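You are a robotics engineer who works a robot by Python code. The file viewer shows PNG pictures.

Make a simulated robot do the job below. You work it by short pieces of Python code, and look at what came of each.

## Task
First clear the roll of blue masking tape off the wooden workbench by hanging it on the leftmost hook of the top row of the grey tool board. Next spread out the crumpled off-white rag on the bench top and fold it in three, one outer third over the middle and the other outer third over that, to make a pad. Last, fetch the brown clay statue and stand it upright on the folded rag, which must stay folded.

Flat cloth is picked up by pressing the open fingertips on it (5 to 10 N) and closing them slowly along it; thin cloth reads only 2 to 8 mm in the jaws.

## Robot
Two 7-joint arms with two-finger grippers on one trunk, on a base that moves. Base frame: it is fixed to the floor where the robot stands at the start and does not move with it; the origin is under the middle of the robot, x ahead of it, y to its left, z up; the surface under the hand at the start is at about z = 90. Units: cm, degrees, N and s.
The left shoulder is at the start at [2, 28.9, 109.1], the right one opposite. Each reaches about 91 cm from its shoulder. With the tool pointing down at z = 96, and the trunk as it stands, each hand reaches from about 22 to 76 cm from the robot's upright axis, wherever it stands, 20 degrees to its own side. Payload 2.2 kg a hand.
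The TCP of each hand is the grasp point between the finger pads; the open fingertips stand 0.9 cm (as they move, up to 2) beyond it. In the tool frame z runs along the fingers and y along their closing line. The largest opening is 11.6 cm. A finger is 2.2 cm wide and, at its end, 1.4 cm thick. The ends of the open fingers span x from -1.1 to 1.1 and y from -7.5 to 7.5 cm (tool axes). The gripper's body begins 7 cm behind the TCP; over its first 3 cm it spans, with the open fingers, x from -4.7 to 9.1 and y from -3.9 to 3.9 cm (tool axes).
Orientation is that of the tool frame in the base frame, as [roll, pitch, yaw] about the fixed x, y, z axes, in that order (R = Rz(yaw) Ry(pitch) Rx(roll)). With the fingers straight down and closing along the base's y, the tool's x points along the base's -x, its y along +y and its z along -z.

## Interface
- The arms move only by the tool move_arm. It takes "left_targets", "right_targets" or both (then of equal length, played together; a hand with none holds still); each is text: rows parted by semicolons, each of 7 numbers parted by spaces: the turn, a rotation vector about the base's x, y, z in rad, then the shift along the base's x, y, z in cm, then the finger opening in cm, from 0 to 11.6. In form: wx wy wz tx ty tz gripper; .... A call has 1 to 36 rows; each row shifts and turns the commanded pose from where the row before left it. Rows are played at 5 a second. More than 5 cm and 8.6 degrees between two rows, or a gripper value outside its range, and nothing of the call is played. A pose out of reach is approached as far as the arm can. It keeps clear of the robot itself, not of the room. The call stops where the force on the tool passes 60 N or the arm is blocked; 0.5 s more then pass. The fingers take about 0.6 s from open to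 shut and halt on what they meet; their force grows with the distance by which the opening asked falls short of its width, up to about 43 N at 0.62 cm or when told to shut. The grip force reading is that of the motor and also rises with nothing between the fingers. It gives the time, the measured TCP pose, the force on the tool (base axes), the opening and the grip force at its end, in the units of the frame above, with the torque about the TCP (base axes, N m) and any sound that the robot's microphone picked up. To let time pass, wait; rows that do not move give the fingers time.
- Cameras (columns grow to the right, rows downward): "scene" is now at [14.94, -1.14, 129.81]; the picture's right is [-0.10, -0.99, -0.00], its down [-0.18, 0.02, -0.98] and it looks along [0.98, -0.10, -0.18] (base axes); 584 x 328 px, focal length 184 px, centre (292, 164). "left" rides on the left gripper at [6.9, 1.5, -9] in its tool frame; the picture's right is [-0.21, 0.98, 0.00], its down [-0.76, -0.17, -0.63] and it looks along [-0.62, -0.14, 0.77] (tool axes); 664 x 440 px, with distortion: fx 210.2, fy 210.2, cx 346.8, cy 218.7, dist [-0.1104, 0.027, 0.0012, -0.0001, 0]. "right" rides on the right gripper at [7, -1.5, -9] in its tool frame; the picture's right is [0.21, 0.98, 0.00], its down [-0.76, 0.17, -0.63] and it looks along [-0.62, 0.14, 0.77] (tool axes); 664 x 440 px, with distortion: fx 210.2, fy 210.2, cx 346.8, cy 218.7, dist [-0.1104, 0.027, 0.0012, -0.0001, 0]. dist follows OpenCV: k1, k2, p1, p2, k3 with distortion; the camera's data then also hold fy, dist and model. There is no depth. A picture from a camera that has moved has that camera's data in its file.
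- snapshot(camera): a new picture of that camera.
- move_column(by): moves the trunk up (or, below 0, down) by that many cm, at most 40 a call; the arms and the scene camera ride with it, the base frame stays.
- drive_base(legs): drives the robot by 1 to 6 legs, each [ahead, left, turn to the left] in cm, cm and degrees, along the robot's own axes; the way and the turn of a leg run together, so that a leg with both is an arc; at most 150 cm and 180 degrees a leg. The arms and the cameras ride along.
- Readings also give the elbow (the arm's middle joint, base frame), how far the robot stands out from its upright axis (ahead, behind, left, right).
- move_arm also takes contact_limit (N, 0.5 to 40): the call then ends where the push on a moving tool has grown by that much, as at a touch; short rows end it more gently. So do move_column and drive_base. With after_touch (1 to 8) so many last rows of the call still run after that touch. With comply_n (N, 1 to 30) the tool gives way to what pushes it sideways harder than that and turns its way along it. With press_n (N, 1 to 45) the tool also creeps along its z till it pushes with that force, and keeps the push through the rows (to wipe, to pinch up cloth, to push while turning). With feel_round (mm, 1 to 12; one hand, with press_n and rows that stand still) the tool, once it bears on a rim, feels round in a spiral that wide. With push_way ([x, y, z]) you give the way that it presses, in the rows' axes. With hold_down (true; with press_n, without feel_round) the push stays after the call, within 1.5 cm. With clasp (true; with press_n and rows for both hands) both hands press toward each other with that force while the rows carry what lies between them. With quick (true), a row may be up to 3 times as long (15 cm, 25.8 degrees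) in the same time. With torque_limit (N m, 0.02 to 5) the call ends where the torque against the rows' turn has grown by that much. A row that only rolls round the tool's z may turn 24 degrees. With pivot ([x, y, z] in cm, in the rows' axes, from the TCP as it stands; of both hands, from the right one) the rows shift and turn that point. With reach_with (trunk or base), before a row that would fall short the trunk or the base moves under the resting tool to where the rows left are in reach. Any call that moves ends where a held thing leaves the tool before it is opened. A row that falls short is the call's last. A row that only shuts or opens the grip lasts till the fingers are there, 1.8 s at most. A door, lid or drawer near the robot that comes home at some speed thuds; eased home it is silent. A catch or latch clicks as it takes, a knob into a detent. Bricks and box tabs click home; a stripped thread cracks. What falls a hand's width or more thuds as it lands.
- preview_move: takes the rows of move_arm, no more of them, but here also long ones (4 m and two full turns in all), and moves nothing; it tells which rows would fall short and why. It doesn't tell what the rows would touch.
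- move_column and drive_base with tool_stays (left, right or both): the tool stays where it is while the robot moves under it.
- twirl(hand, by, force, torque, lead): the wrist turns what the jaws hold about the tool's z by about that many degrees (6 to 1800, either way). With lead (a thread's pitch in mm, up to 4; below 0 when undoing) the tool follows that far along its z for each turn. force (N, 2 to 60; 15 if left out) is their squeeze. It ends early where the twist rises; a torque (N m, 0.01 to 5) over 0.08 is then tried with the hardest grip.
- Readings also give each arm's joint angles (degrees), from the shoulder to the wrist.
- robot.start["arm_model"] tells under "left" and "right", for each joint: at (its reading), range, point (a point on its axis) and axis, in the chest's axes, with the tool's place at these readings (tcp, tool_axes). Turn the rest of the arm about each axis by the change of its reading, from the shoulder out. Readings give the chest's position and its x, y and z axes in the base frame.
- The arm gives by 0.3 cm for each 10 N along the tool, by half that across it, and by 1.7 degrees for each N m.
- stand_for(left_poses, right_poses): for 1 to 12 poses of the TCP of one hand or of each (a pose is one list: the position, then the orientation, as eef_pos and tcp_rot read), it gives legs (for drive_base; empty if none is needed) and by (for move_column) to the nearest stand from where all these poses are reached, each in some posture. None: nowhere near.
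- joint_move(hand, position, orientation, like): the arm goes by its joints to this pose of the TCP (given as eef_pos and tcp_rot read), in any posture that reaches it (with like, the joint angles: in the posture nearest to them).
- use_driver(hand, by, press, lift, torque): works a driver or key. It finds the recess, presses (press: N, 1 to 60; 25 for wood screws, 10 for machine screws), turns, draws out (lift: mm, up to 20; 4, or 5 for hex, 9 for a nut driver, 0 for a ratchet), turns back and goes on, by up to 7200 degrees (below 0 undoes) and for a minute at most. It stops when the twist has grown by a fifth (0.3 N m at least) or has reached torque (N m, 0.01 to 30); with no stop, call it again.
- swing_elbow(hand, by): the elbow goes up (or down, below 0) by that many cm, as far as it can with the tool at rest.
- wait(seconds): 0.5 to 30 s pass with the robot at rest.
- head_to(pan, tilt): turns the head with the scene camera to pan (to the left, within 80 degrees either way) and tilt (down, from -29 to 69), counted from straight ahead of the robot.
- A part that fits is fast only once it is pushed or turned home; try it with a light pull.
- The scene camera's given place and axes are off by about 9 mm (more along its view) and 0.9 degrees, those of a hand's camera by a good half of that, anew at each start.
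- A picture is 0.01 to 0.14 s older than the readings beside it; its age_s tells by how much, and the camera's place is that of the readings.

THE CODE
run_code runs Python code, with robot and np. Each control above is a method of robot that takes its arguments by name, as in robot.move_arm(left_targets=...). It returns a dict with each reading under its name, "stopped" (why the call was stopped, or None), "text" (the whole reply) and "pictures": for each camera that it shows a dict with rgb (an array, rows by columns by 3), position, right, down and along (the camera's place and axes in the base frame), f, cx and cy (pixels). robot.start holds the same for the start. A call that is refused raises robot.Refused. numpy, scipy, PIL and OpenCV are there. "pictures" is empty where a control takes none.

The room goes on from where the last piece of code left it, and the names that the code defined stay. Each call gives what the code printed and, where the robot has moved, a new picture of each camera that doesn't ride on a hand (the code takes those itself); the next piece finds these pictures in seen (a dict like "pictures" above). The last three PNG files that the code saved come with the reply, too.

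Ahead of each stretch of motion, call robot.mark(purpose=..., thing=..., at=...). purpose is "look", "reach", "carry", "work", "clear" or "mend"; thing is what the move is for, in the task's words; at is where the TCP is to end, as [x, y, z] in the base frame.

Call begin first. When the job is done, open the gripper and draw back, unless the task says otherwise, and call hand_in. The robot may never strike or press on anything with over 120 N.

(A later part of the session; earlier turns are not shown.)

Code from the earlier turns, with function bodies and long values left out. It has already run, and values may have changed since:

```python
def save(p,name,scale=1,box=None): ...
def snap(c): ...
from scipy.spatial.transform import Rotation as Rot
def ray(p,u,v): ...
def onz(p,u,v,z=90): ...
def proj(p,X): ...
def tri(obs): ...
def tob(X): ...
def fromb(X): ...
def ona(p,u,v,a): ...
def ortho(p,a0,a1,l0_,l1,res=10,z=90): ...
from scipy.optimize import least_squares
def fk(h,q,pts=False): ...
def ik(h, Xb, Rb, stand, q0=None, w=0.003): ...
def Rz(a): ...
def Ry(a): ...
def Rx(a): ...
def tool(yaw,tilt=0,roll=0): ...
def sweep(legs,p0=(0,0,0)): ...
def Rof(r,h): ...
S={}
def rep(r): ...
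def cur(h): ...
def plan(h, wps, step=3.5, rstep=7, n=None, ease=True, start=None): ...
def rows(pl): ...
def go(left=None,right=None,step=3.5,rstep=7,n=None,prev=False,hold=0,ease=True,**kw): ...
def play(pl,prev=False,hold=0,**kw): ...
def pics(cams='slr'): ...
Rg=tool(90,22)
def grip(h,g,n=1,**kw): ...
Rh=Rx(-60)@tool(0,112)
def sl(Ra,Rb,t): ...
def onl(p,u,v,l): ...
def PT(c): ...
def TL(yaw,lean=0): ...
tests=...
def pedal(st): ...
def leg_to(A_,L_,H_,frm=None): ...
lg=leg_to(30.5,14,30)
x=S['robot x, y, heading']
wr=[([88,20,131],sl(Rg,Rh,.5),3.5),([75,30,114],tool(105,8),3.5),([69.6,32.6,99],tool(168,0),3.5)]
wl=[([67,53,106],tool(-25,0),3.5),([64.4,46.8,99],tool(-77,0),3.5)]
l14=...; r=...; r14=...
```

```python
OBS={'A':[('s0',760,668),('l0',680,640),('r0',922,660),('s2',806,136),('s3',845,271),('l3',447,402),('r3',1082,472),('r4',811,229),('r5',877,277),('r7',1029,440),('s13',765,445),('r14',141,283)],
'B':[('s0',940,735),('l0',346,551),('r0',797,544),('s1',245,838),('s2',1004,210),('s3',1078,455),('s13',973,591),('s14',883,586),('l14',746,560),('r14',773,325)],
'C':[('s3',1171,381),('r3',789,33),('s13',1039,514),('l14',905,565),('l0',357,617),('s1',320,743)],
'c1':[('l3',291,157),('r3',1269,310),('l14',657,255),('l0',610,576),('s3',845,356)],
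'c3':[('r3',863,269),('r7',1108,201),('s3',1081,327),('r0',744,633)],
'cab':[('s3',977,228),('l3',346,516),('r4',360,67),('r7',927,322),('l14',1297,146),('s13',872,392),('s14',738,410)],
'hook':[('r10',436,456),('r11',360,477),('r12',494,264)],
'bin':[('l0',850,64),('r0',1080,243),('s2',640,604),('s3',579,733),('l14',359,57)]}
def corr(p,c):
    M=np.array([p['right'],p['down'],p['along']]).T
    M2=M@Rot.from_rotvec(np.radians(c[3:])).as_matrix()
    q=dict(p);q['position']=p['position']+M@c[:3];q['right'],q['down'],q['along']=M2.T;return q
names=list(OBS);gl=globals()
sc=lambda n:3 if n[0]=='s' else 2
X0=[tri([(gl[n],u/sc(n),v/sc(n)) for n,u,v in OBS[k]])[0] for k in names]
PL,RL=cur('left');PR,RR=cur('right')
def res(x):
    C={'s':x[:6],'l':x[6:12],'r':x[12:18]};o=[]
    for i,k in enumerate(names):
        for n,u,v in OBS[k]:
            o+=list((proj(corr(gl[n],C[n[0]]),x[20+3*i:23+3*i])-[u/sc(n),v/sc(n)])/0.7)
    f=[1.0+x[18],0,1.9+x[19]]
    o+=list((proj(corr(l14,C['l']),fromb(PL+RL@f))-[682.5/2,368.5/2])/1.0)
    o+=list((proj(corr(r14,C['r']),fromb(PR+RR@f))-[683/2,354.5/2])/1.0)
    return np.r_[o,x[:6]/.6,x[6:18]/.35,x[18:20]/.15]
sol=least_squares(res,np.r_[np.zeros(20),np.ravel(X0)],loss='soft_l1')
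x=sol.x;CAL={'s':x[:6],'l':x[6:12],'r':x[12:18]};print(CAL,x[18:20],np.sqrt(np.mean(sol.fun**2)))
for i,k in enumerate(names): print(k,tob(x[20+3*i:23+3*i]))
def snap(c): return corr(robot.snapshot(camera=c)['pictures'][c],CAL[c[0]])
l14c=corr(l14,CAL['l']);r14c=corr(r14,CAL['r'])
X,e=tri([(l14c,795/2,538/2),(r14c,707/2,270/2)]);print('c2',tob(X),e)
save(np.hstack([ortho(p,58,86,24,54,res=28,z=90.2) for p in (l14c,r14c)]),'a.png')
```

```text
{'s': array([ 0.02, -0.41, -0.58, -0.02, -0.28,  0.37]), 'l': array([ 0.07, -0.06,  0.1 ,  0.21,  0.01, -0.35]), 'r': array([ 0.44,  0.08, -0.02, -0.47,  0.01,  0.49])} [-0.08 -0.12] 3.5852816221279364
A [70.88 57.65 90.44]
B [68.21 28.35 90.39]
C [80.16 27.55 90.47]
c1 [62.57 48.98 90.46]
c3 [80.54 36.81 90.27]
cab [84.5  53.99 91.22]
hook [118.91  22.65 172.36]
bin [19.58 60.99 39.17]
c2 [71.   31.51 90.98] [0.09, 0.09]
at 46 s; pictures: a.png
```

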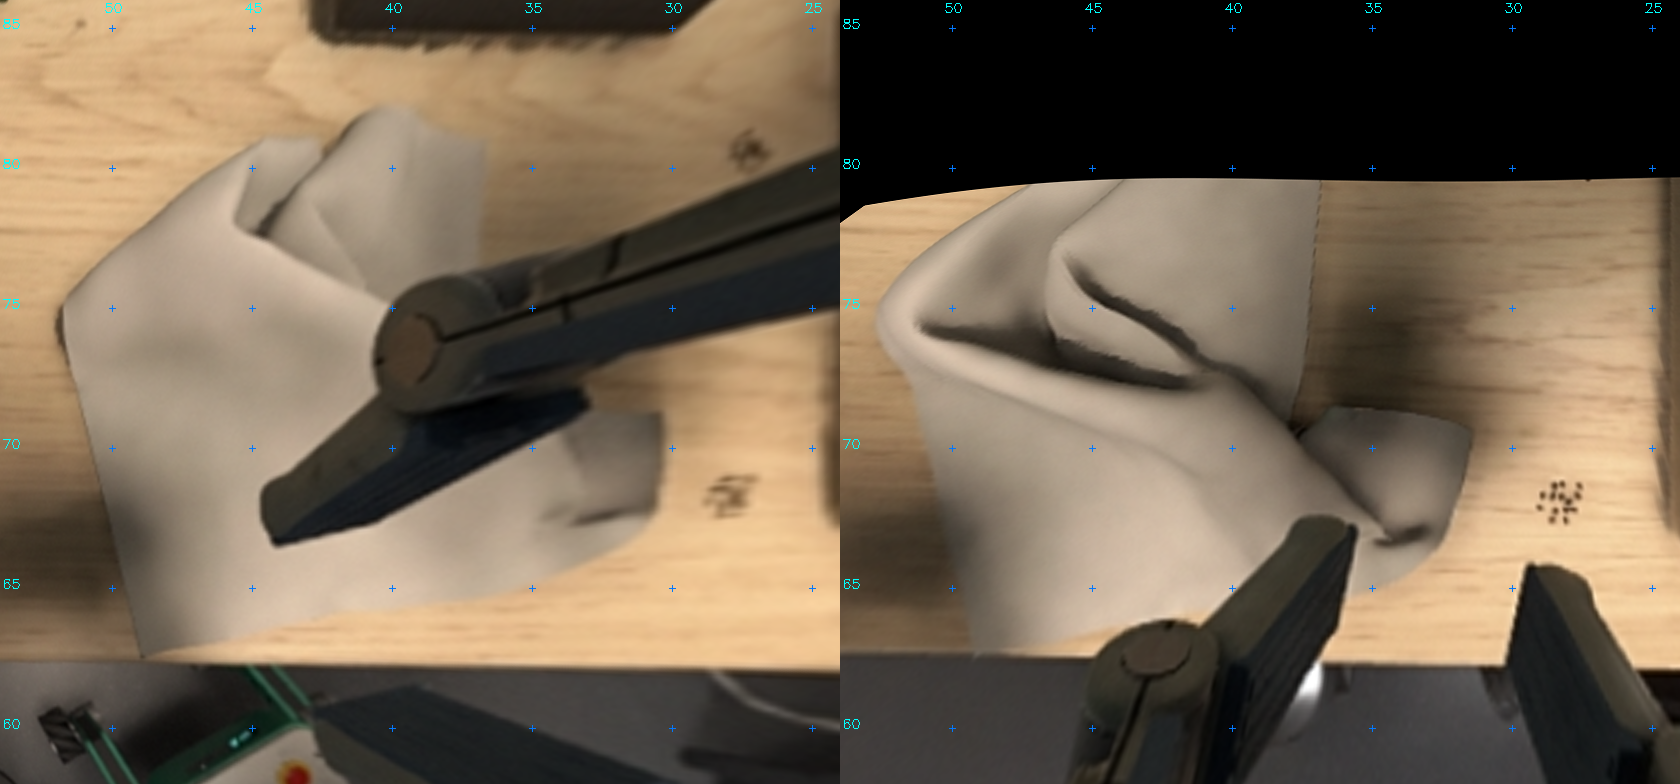

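```python
i=0;bad=[]
for k in names:
    for o in OBS[k]:
        e=np.linalg.norm(sol.fun[i:i+2]);i+=2
        if e>5: bad.append((k,o));print(k,o,e)
for k,o in bad: OBS[k].remove(o)
sol=least_squares(res,sol.x,loss='soft_l1');x=sol.x;CAL={'s':x[:6],'l':x[6:12],'r':x[12:18]};print(CAL,np.sqrt(np.mean(sol.fun**2)),[tob(x[20+3*i:23+3*i]) for i in range(6)])
robot.mark(purpose='reach',thing='crumpled off-white rag',at=list(fromb([69.85,32.9,92.3])))
r=go(left=[([65.4,47.35,93.0],tool(-77),3.1)],right=[([69.85,32.9,93.0],tool(168),3.1)],step=2)
r=grip(['left','right'],3.1,6,press_n=6)
s15,l15,r15=pics('lr')
```

```text
cab ('r4', 360, 67) 36.64779550858697
cab ('r7', 927, 322) 10.501267158362461
cab ('l14', 1297, 146) 7.760232441097135
{'s': array([ 0.11, -0.42, -0.5 , -0.1 , -0.33,  0.4 ]), 'l': array([ 0.13, -0.03,  0.23,  0.3 , -0.14, -0.2 ]), 'r': array([ 0.46,  0.07,  0.07, -0.46, -0.01,  0.39])} 0.7244400047984452 [array([70.84, 57.69, 90.37]), array([68.18, 28.33, 90.33]), array([80.17, 27.57, 90.38]), array([62.6 , 48.97, 90.36]), array([80.57, 36.86, 90.21]), array([85.78, 53.66, 90.42])]
t 48.1 stopped: None
left b [65.38 47.41 92.93] z [ 0. -0. -1.] y [0.98 0.22 0.  ] F [ 0.14 -1.11 -0.3 ] w 3.01 gf 0.1 q [127.8, -1.3, 27.9, 102.9, -39.3, -34.2, -54.8] el [ 44.64  53.27 140.77]
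right b [69.5  32.95 93.02] z [ 0.  0. -1.] y [-0.21 -0.98 -0.  ] F [ 0.36 -0.    0.2 ] w 2.81 gf 0.0 q [104.9, 12.1, 63.0, 102.7, -80.3, -64.0, -52.8] el [ 79.38   3.6  127.86]
robot [30.29 14.05] 30.3 chest [ 30.52  14.26 120.12] [-34.5, 14.5]
  > left joints allow a turn about the tool's z of: [140.0, -100.0]
  > right joints allow a turn about the tool's z of: [260.0, -120.0]
t 49.8 stopped: None
left b [65.32 47.35 92.2 ] z [ 0. -0. -1.] y [0.98 0.22 0.  ] F [-0.47  0.89  5.4 ] w 3.01 gf 0.2 q [126.8, -1.8, 27.4, 102.5, -39.6, -33.5, -54.7] el [ 44.85  53.31 139.88]
right b [69.62 33.05 92.07] z [ 0.    0.01 -1.  ] y [-0.21 -0.98 -0.01] F [0.25 0.53 5.8 ] w 2.81 gf 0.4 q [104.3, 11.7, 62.1, 102.4, -81.2, -62.9, -52.4] el [ 79.21   4.1  127.78]
robot [30.29 14.05] 30.3 chest [ 30.41  14.36 120.26] [-34.5, 14.5]
  > left_mean force: [-0.05, 0.25, 2.49]
  > right_mean force: [0.52, 0.27, 2.55]
  > left joints allow a turn about the tool's z of: [140.0, -100.0]
  > right joints allow a turn about the tool's z of: [260.0, -120.0]
at 50 s; pictures: scene, l.png, r.png
```

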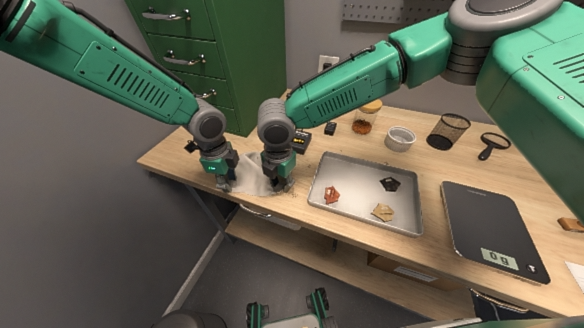

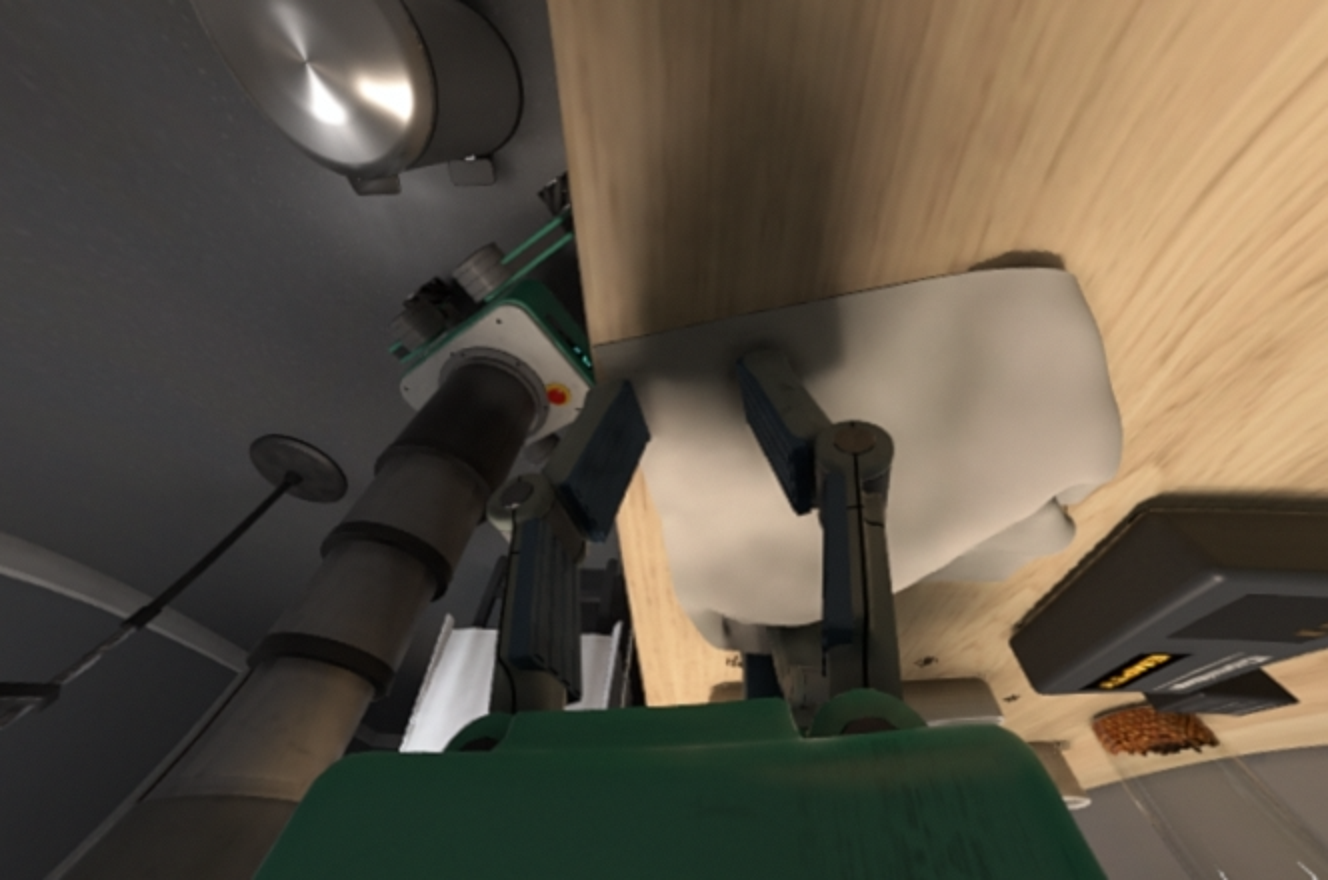

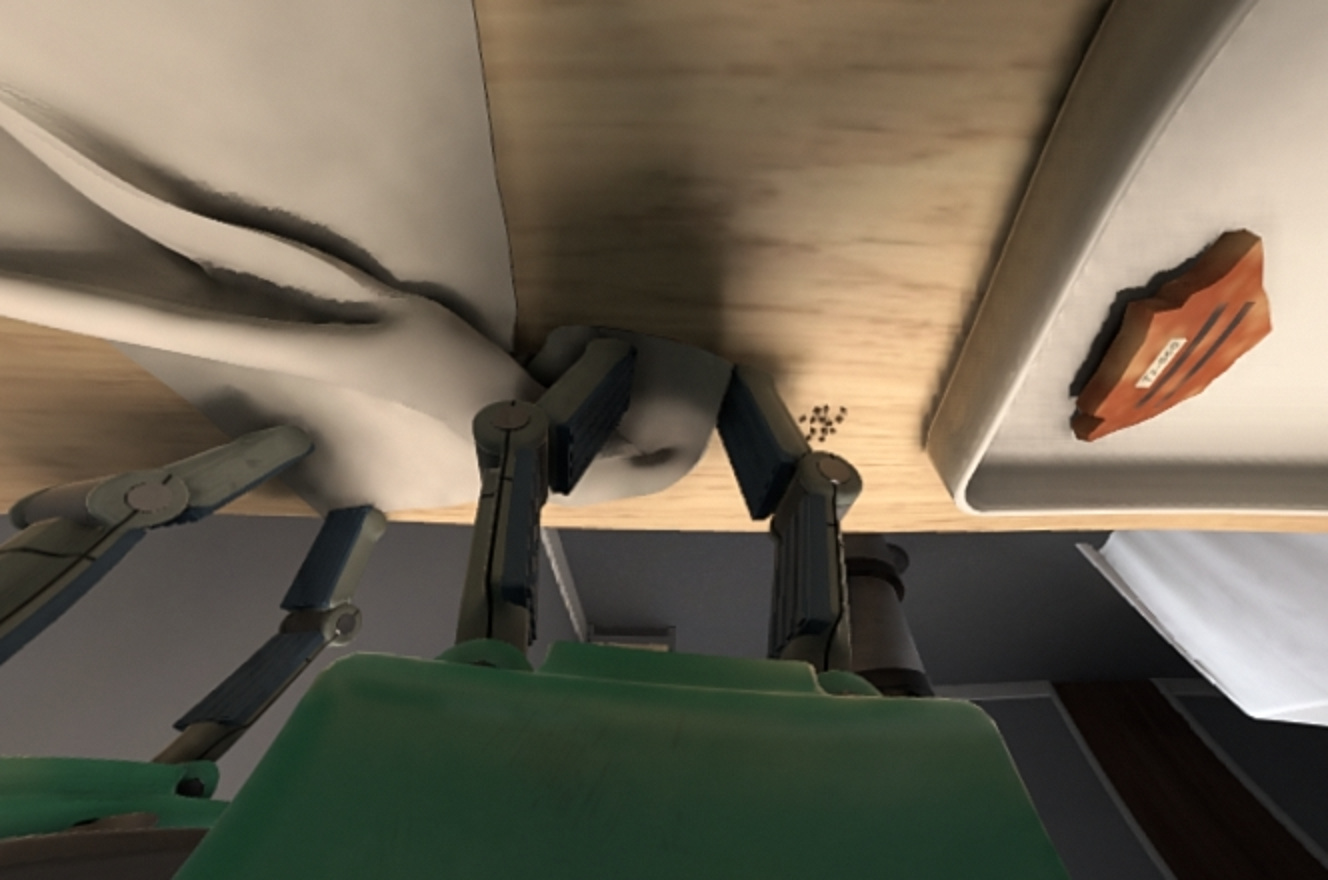

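```python
r=grip(['left','right'],0,9,press_n=6)
s16,l16,r16=pics('')
def tips(l,r,name='a.png'):
    save(np.hstack([l['rgb'][120:280,250:440],r['rgb'][120:280,250:440]]),name,4.5)
tips(l16,r16)
```

```text
t 70.0 stopped: stopped in row 8 (left hand): the held thing left the tool; the commanded pose is now the measured one
left b [65.29 47.36 92.17] z [ 0. -0. -1.] y [ 0.98  0.22 -0.  ] F [0.72 0.36 0.9 ] w 0.28 gf 1.8 q [126.8, -1.9, 27.3, 102.4, -39.5, -33.5, -54.7] el [ 44.85  53.31 139.88]
right b [69.59 33.01 92.03] z [ 0.    0.01 -1.  ] y [-0.21 -0.98 -0.01] F [ 0.44 -0.67  2.  ] w 0.15 gf 29.0 q [105.1, 11.1, 61.2, 102.3, -80.1, -62.1, -52.7] el [ 78.79   4.35 128.12]
robot [30.28 14.04] 30.3 chest [ 30.44  14.34 120.25] [-34.6, 14.4]
  > left_mean force: [-0.64, 0.24, 5.8]
  > right_mean force: [0.55, 0.75, 5.86]
  > left joints allow a turn about the tool's z of: [140.0, -100.0]
  > right joints allow a turn about the tool's z of: [260.0, -120.0]
  > stopped in row 8 (left hand): the held thing left the tool; the commanded pose is now the measured one
at 70 s; pictures: scene, a.png
```

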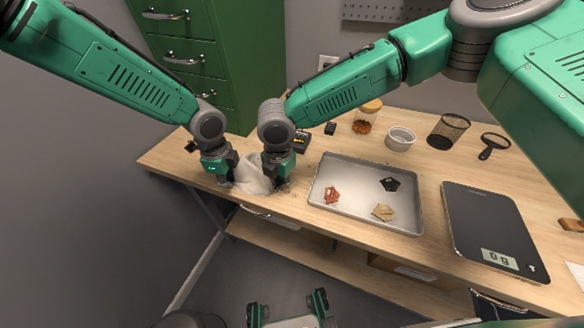

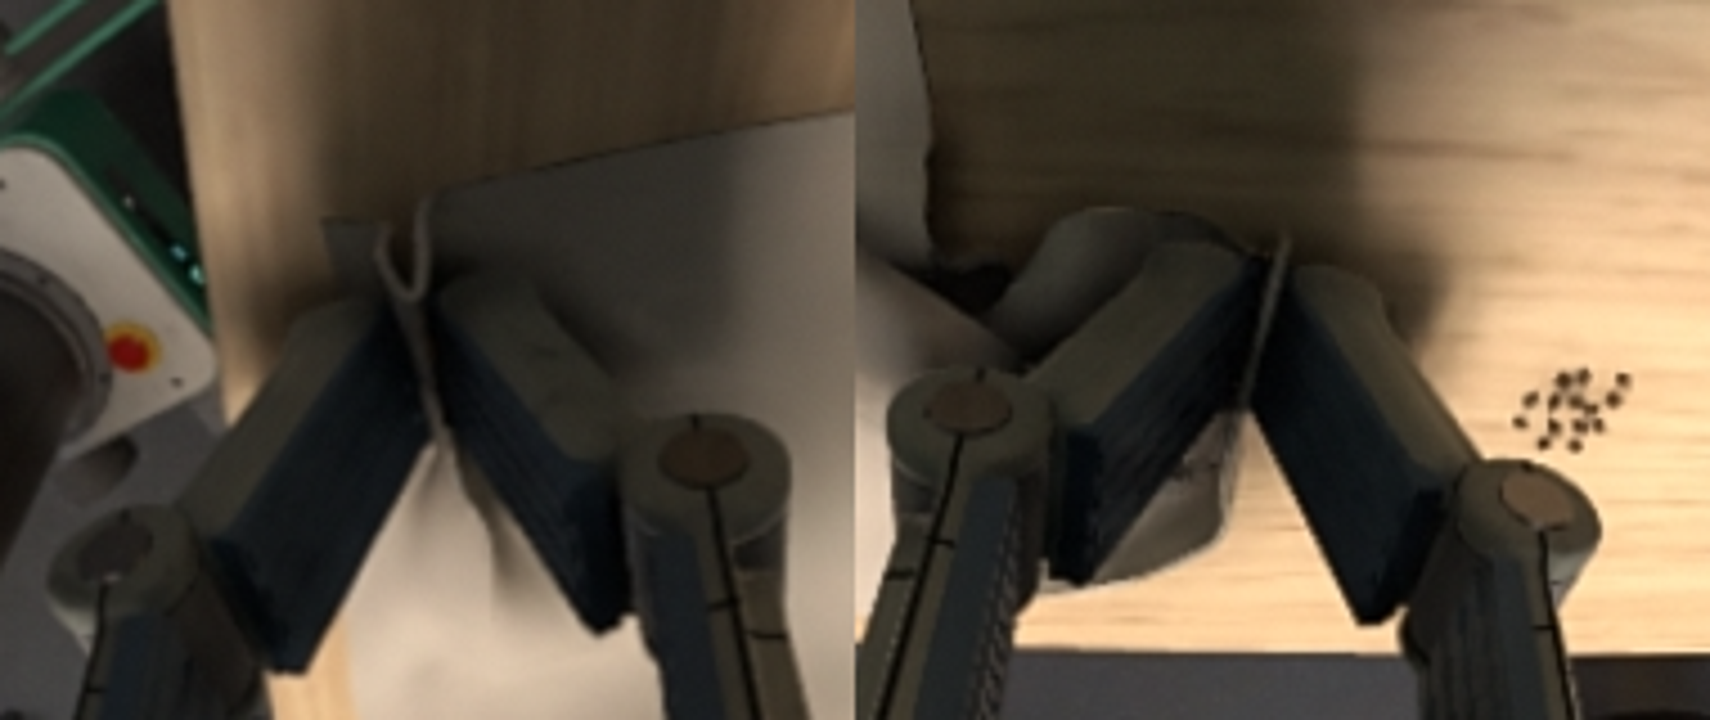

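```python
r=grip(['left','right'],0,1)
robot.mark(purpose='work',thing='crumpled off-white rag',at=list(fromb([79,30.8,116])))
wl=[([66.5,47.3,98],TL(-82,2),0),([72,47.3,108],TL(-90,12),0),([79,47.3,116],TL(-90,20),0)]
wr=[([68,32,98],TL(140,2),0),([72,31,108],TL(100,12),0),([79,30.8,116],TL(90,20),0)]
if S['left_grip_width']>0.05 and S['right_grip_width']>0.03:
    r=go(left=wl,right=wr,step=2.2,rstep=7)
    s17,l17,r17=pics('slr')
```

```text
t 71.0 stopped: None
left b [65.3  47.37 92.18] z [ 0. -0. -1.] y [ 0.98  0.22 -0.  ] F [-0.2  -0.97  1.2 ] w 0.16 gf 42.4 q [126.8, -1.9, 27.3, 102.4, -39.5, -33.5, -54.7] el [ 44.85  53.31 139.88]
right b [69.59 33.04 92.03] z [ 0.    0.01 -1.  ] y [-0.21 -0.98 -0.01] F [ 0.64 -1.14  4.2 ] w 0.15 gf 43.0 q [105.1, 11.2, 61.2, 102.3, -80.2, -62.0, -52.6] el [ 78.98   4.55 128.08]
robot [30.29 14.05] 30.3 chest [ 30.45  14.36 120.25] [-34.6, 14.4]
  > left_mean force: [-0.07, 0.12, 1.1]
  > right_mean force: [-0.36, -0.69, 4.1]
  > left joints allow a turn about the tool's z of: [140.0, -100.0]
  > right joints allow a turn about the tool's z of: [260.0, -120.0]
t 75.3 stopped: None
left b [ 79.    47.48 115.88] z [ 0.34 -0.   -0.94] y [ 0.94 -0.    0.34] F [-0.8  -0.41 -0.2 ] w 0.16 gf 42.8 q [137.8, 3.5, 41.6, 82.5, -37.8, -48.8, -72.5] el [ 39.68  53.32 145.83]
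right b [ 79.13  30.79 115.85] z [ 0.34  0.   -0.94] y [-0.94 -0.   -0.34] F [-0.08 -1.14  0.6 ] w 0.15 gf 42.9 q [133.6, 15.2, 60.9, 99.6, -69.9, -75.6, 12.7] el [ 73.22  -2.31 143.79]
robot [30.29 14.05] 30.3 chest [ 30.5   14.27 120.25] [-34.6, 14.4]
  > left joints allow a turn about the tool's z of: [110.0, -160.0]
  > right joints allow a turn about the tool's z of: [200.0, -180.0]
at 76 s; pictures: scene, s.png, l.png, r.png
```

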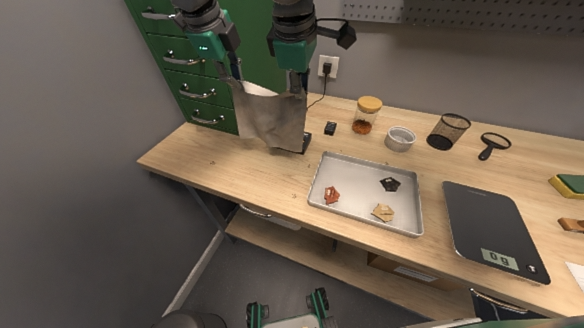

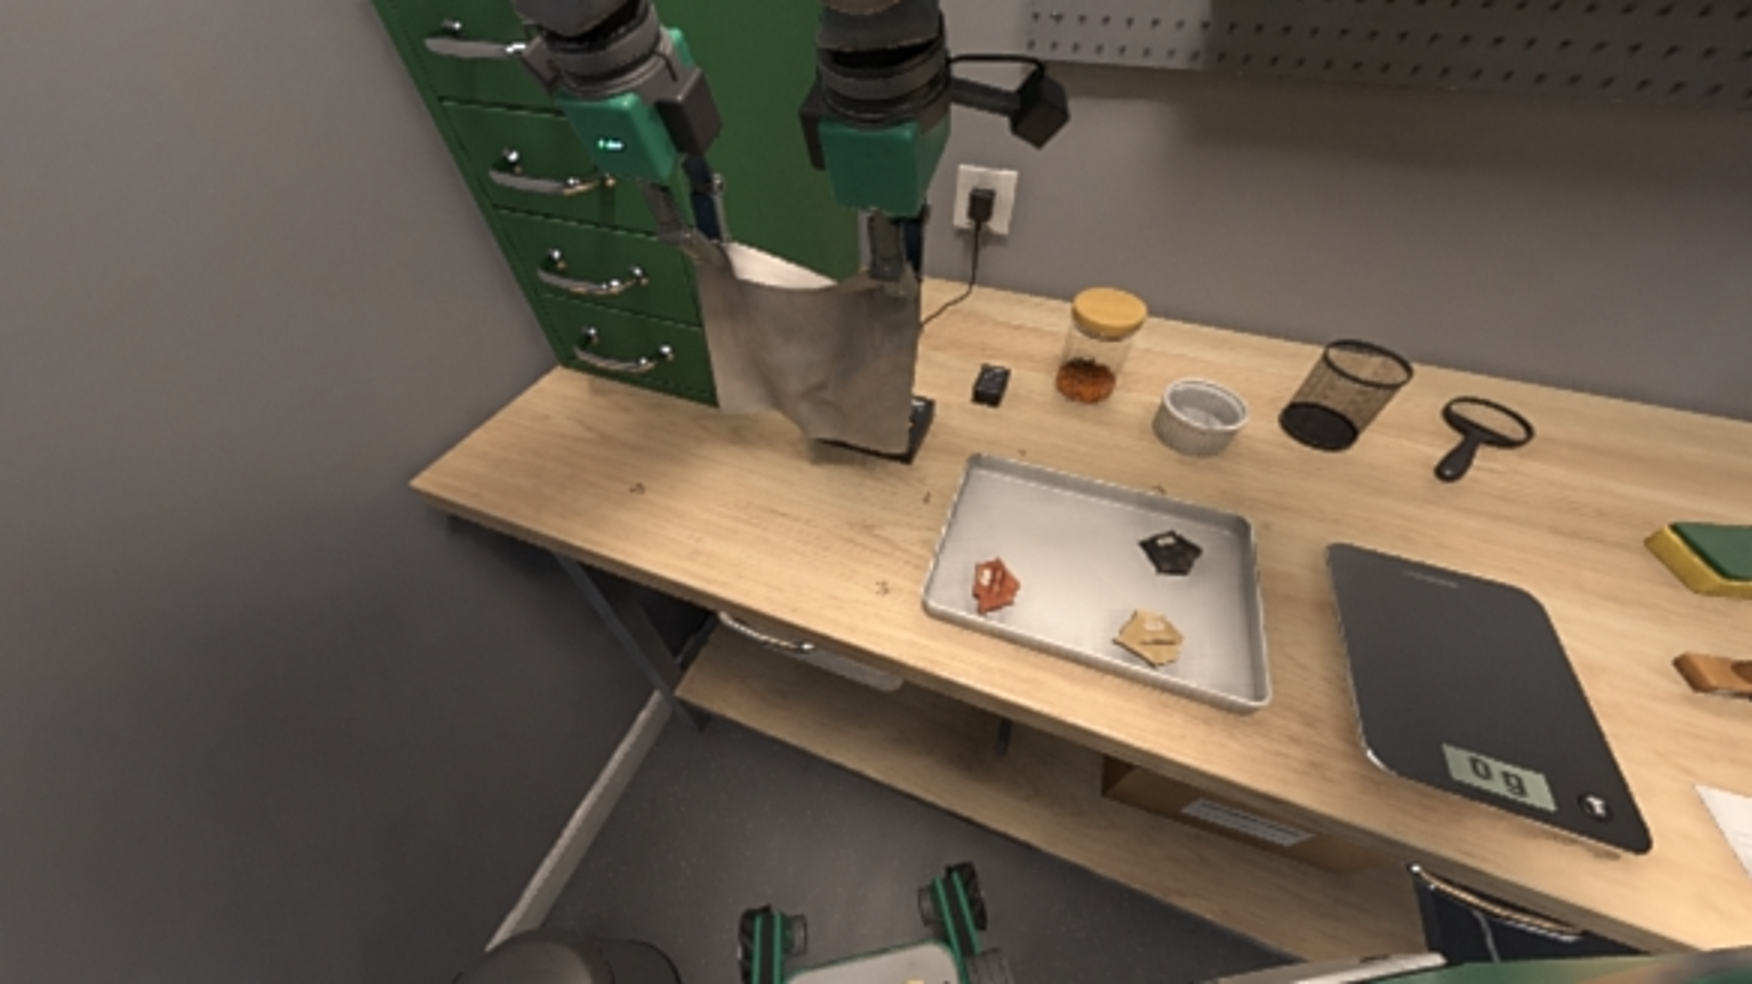

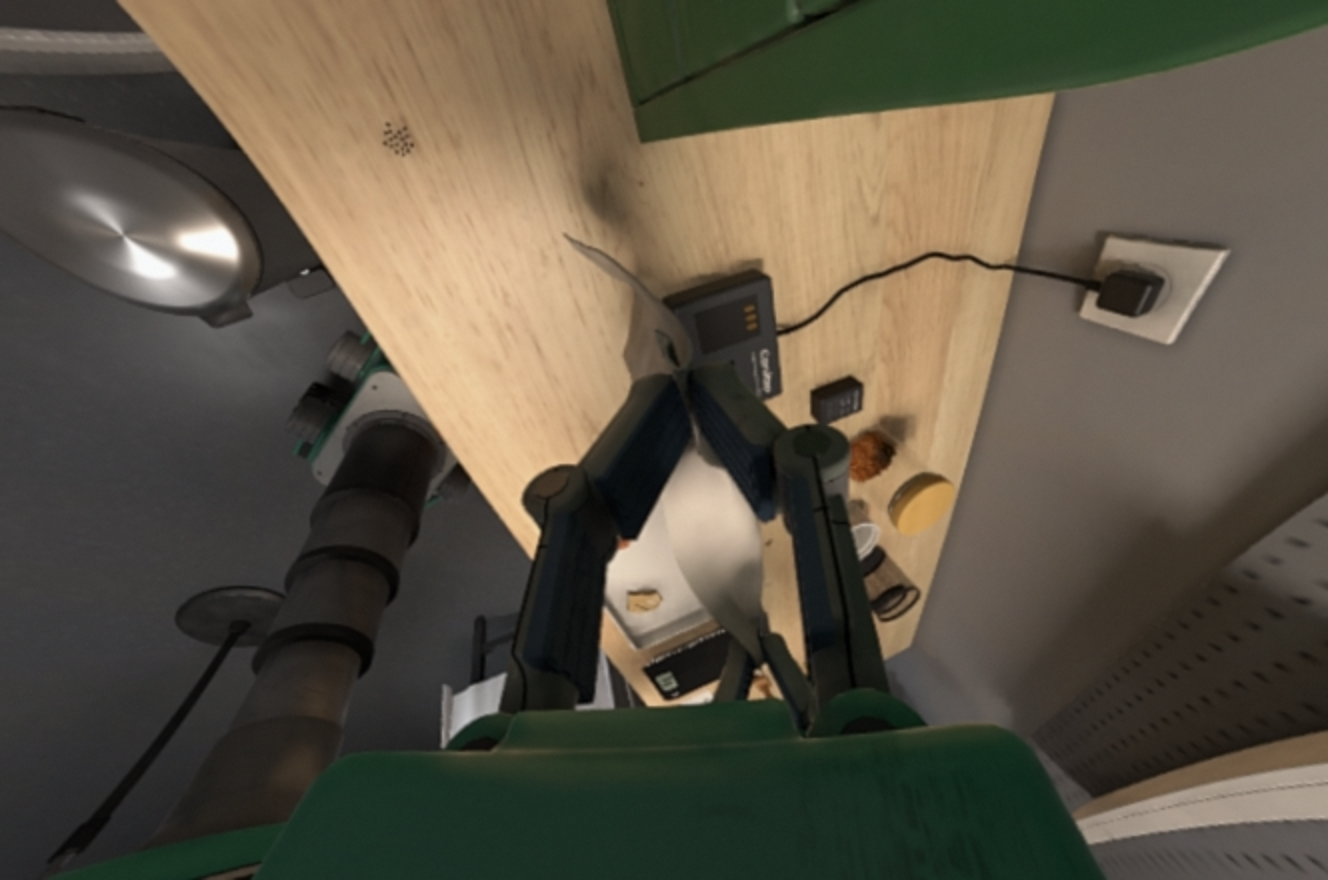

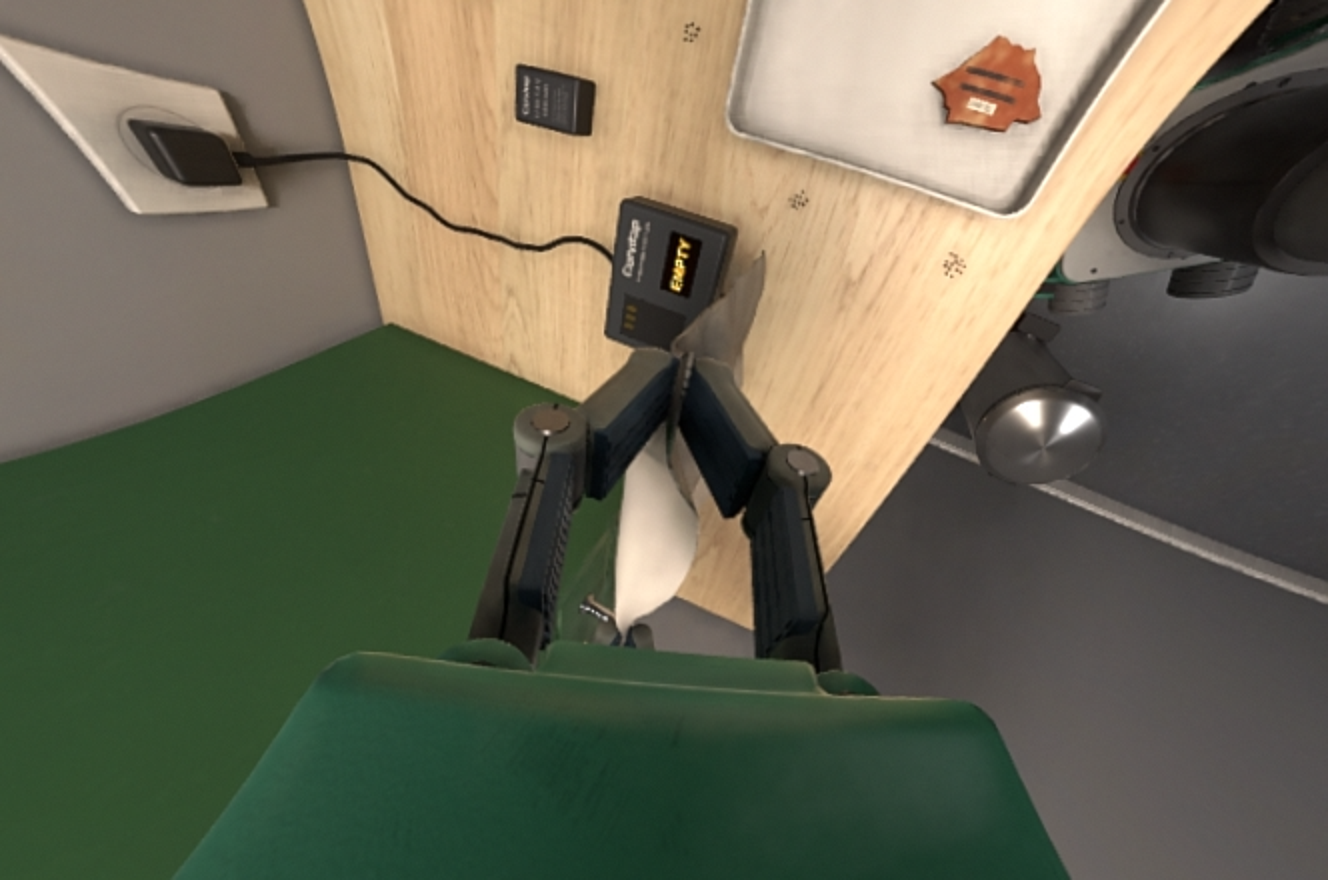

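```python
X1,e=tri([(s17,720/3,414/3),(l17,564/2,234/2)]);print('bl',tob(X1),e)
X2,e=tri([(s17,906/3,453/3),(r17,762/2,251/2)]);print('br',tob(X2),e)
print(ona(s17,815/3,439/3,80),ona(s17,780/3,410/3,80),ona(s17,696/3,262/3,79.5),ona(s17,921/3,290/3,79.5))
save(s17,'a.png',11,(220,65,320,165))
```

```text
bl [78.26 50.35 97.09] [0.09, 0.09]
br [81.17 30.59 95.24] [0.0, 0.0]
[80.   40.29 95.18] [80.   43.95 98.1 ] [ 79.5   49.28 113.11] [ 79.5   29.51 114.1 ]
at 76 s; pictures: a.png
```

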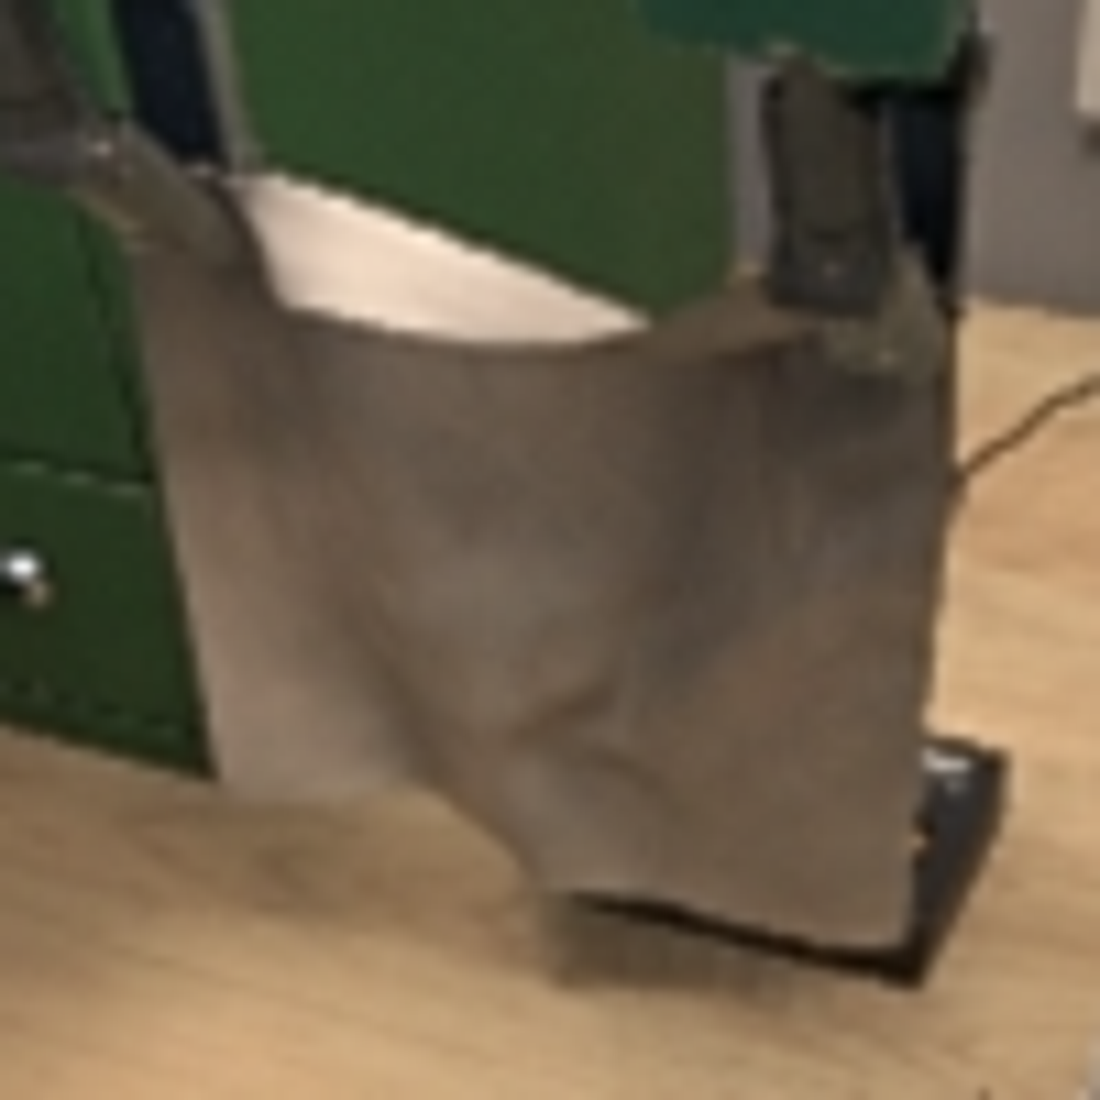

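```python
def FT(h,A_,L_,z,lean,g=0):
    R=TL(-90 if h=='left' else 90,lean);return (np.array([A_,L_,z])-1.75*R[:,2],R,g)
wl=[FT('left',81.5,47.7,109.5,26),FT('left',85.0,47.8,107.8,35)]
wr=[FT('right',80.6,30.7,111,26),FT('right',83.2,30.6,109.6,35)]
r=go(left=wl,right=wr,step=1.2,hold=1)
path=[(80,108.1),(76,105.5)]
k=17.2/19
wl=[FT('left',84.6+(a-84)*k,47.8,90.3+(z-90.3)*k,35) for a,z in path]
wr=[FT('right',a,30.6,z,35) for a,z in path]
s18,l18,r18=pics('')
r=go(left=wl,right=wr,step=1.2)
s19,l19,r19=pics('lr')
save(np.hstack([s18['rgb'][80:200,210:330],s19['rgb'][80:200,210:330]]),'a.png',7)
```

```text
t 78.9 stopped: None
left b [ 83.98  47.76 109.24] z [ 0.57  0.   -0.82] y [ 0.82 -0.    0.57] F [0.83 0.19 0.3 ] w 0.16 gf 43.1 q [134.0, -1.6, 32.8, 86.8, -45.5, -21.2, -63.6] el [ 43.03  51.5  143.56]
right b [ 82.23  30.67 111.09] z [ 0.57 -0.   -0.82] y [-0.82 -0.   -0.57] F [-0.39 -0.14  0.3 ] w 0.15 gf 42.6 q [133.9, 10.1, 52.3, 105.7, -86.1, -69.8, 25.6] el [ 72.16   0.63 144.17]
robot [30.29 14.05] 30.3 chest [ 30.5   14.27 120.21] [-34.6, 14.4]
  > left joints allow a turn about the tool's z of: [120.0, -150.0]
  > right joints allow a turn about the tool's z of: [150.0, -190.0]
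t 81.5 stopped: None
left b [ 76.25  47.79 105.48] z [ 0.57  0.   -0.82] y [ 0.82 -0.    0.57] F [0.22 0.39 0.9 ] w 0.16 gf 42.5 q [142.4, -5.4, 23.0, 105.4, -46.6, -4.3, -56.3] el [ 40.66  48.38 147.22]
right b [ 74.87  30.62 106.98] z [ 0.57 -0.   -0.82] y [-0.82 -0.   -0.57] F [-0.55  0.11 -1.2 ] w 0.15 gf 43.0 q [133.6, 3.9, 53.8, 113.6, -87.2, -69.2, 39.6] el [ 70.12   4.23 144.02]
robot [30.29 14.05] 30.3 chest [ 30.49  14.19 120.06] [-34.6, 14.4]
  > left joints allow a turn about the tool's z of: [140.0, -250.0]
  > right joints allow a turn about the tool's z of: [130.0, -210.0]
at 82 s; pictures: scene, l.png, r.png, a.png
```

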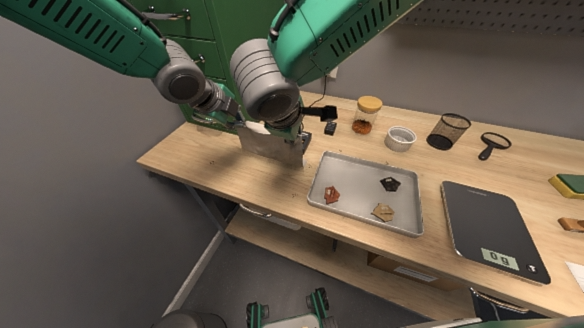

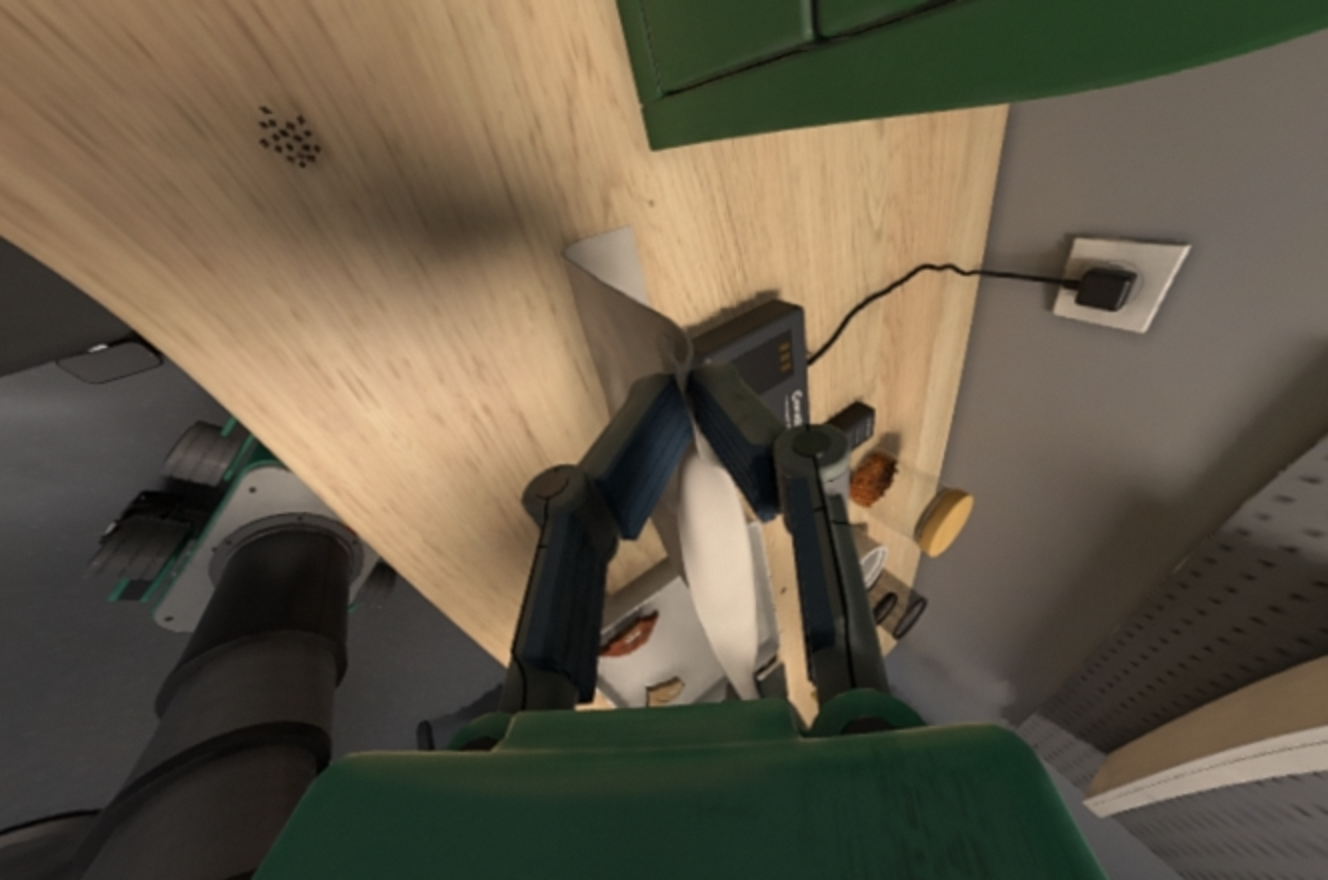

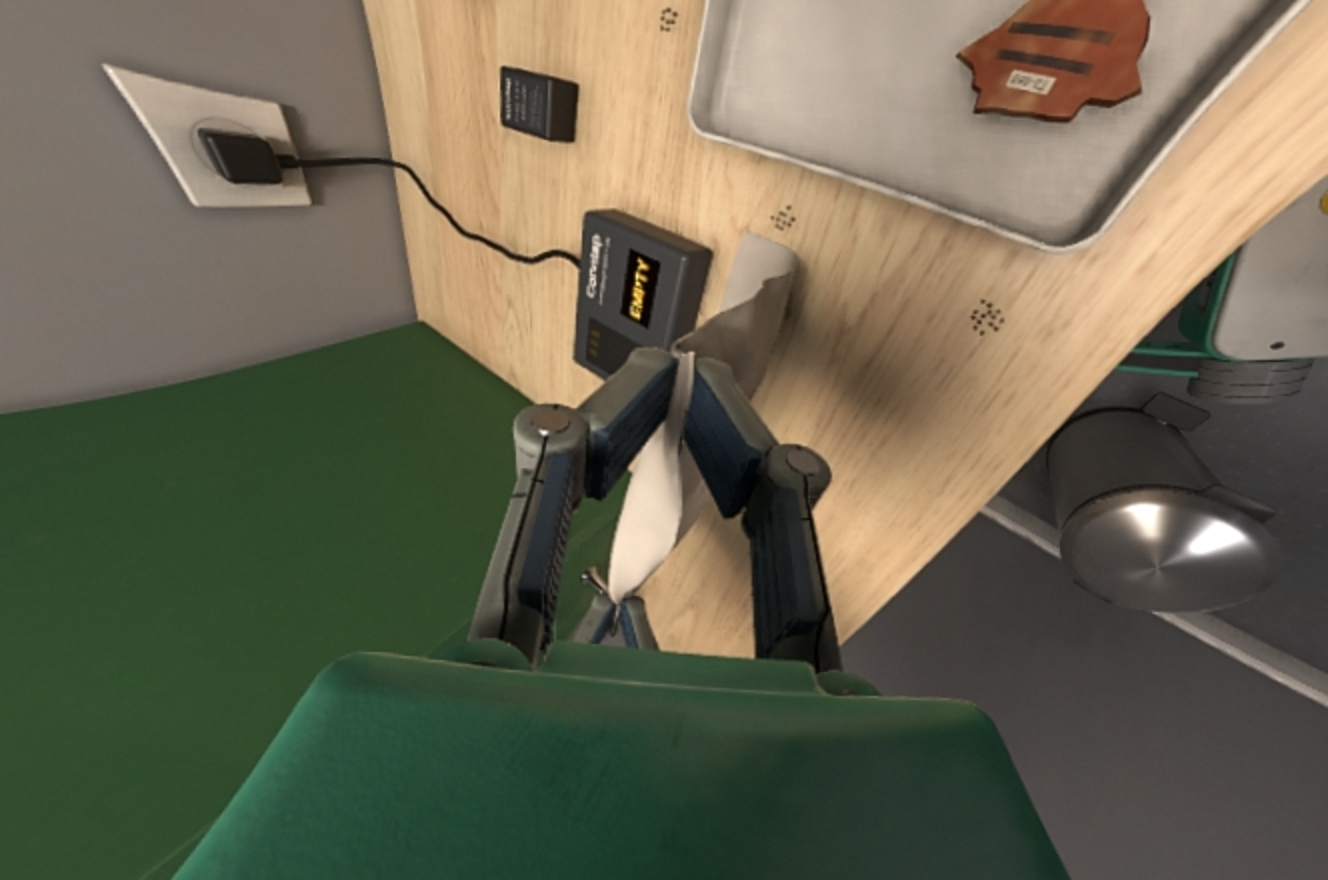

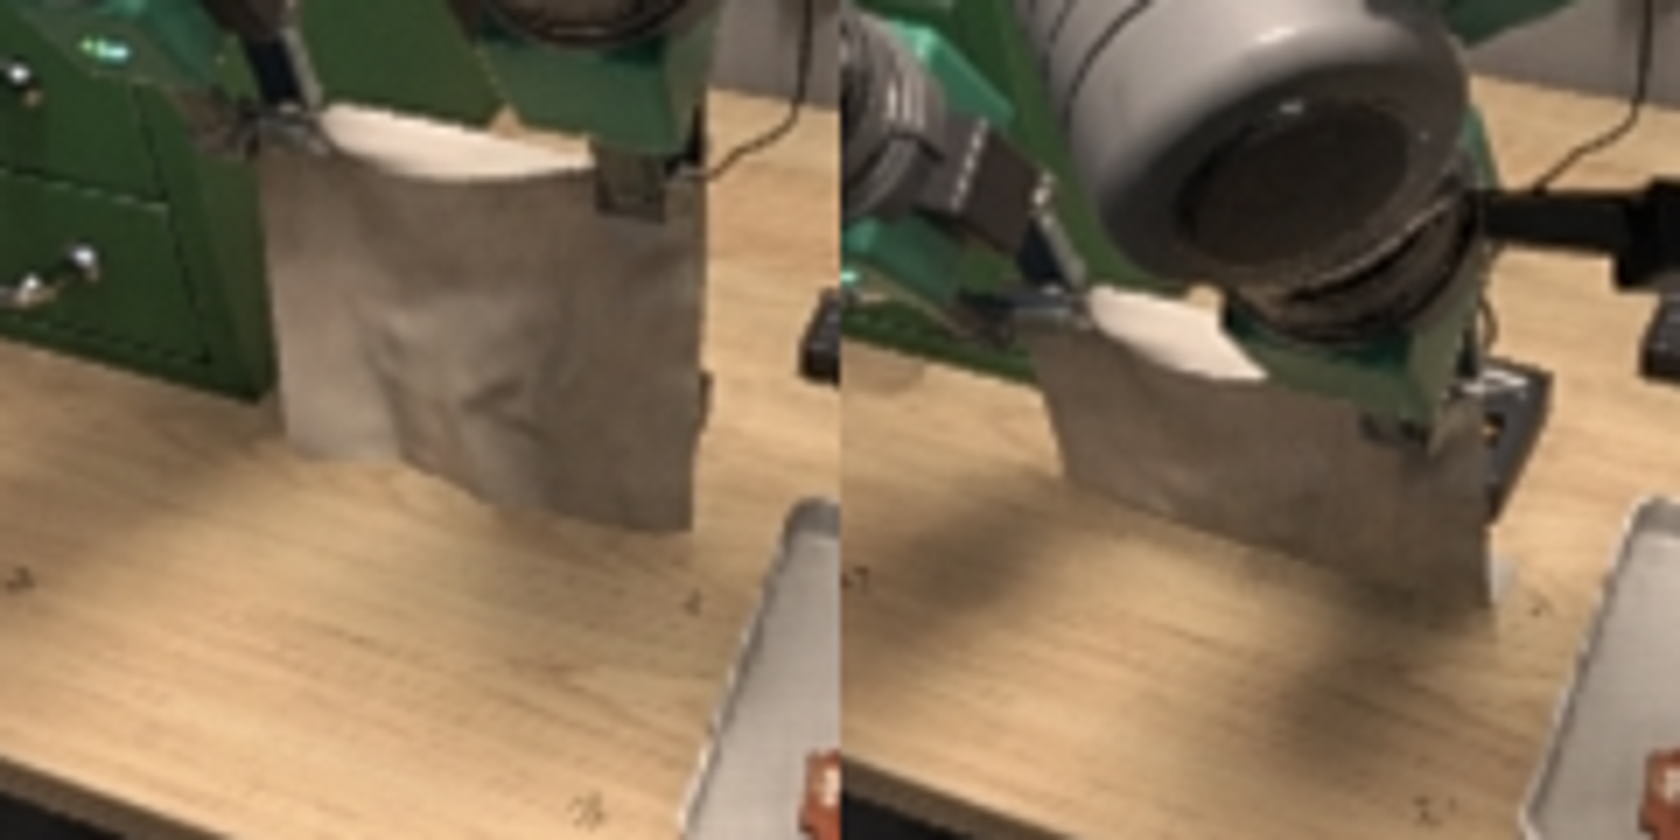

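```python
cl=tob(onz(l19,632/2,227/2,90.4));cr=tob(onz(r19,748/2,231/2,90.4));print(cl,cr)
Af=min(cl[0],cr[0],82.5)
wl=[FT('left',72.8,47.8,100.3,28),FT('left',68.3,47.8,95.8,18),FT('left',Af-17.0,47.8,91.0,8)]
wr=[FT('right',71.2,30.6,101.2,28),FT('right',66.6,30.6,96.2,18),FT('right',Af-18.8,30.6,91.0,8)]
r=go(left=wl,right=wr,step=1.3)
s20,l20,r20=pics('lr')
save(np.hstack([ortho(p,56,88,24,54,res=20,z=90.4) for p in (s20,l20,r20)]),'a.png')
```

```text
[83.12 50.23 90.4 ] [81.98 28.94 90.4 ]
t 86.3 stopped: None
left b [64.8  47.96 92.71] z [ 0.14  0.   -0.99] y [ 0.99 -0.    0.14] F [-0.5   0.75  1.3 ] w 0.16 gf 43.3 q [131.1, -2.5, 24.1, 109.9, -45.6, -20.8, -60.8] el [ 43.65  52.32 142.01]
right b [63.04 30.58 92.79] z [ 0.15 -0.   -0.99] y [-0.99  0.   -0.15] F [0.33 0.22 0.2 ] w 0.15 gf 42.6 q [115.0, 2.0, 56.0, 115.1, -84.9, -57.0, 46.0] el [ 74.91   8.36 134.34]
robot [30.29 14.05] 30.3 chest [ 30.5   14.24 120.09] [-34.6, 14.4]
  > left joints allow a turn about the tool's z of: [130.0, -130.0]
  > right joints allow a turn about the tool's z of: [130.0, -210.0]
at 86 s; pictures: scene, l.png, r.png, a.png
```

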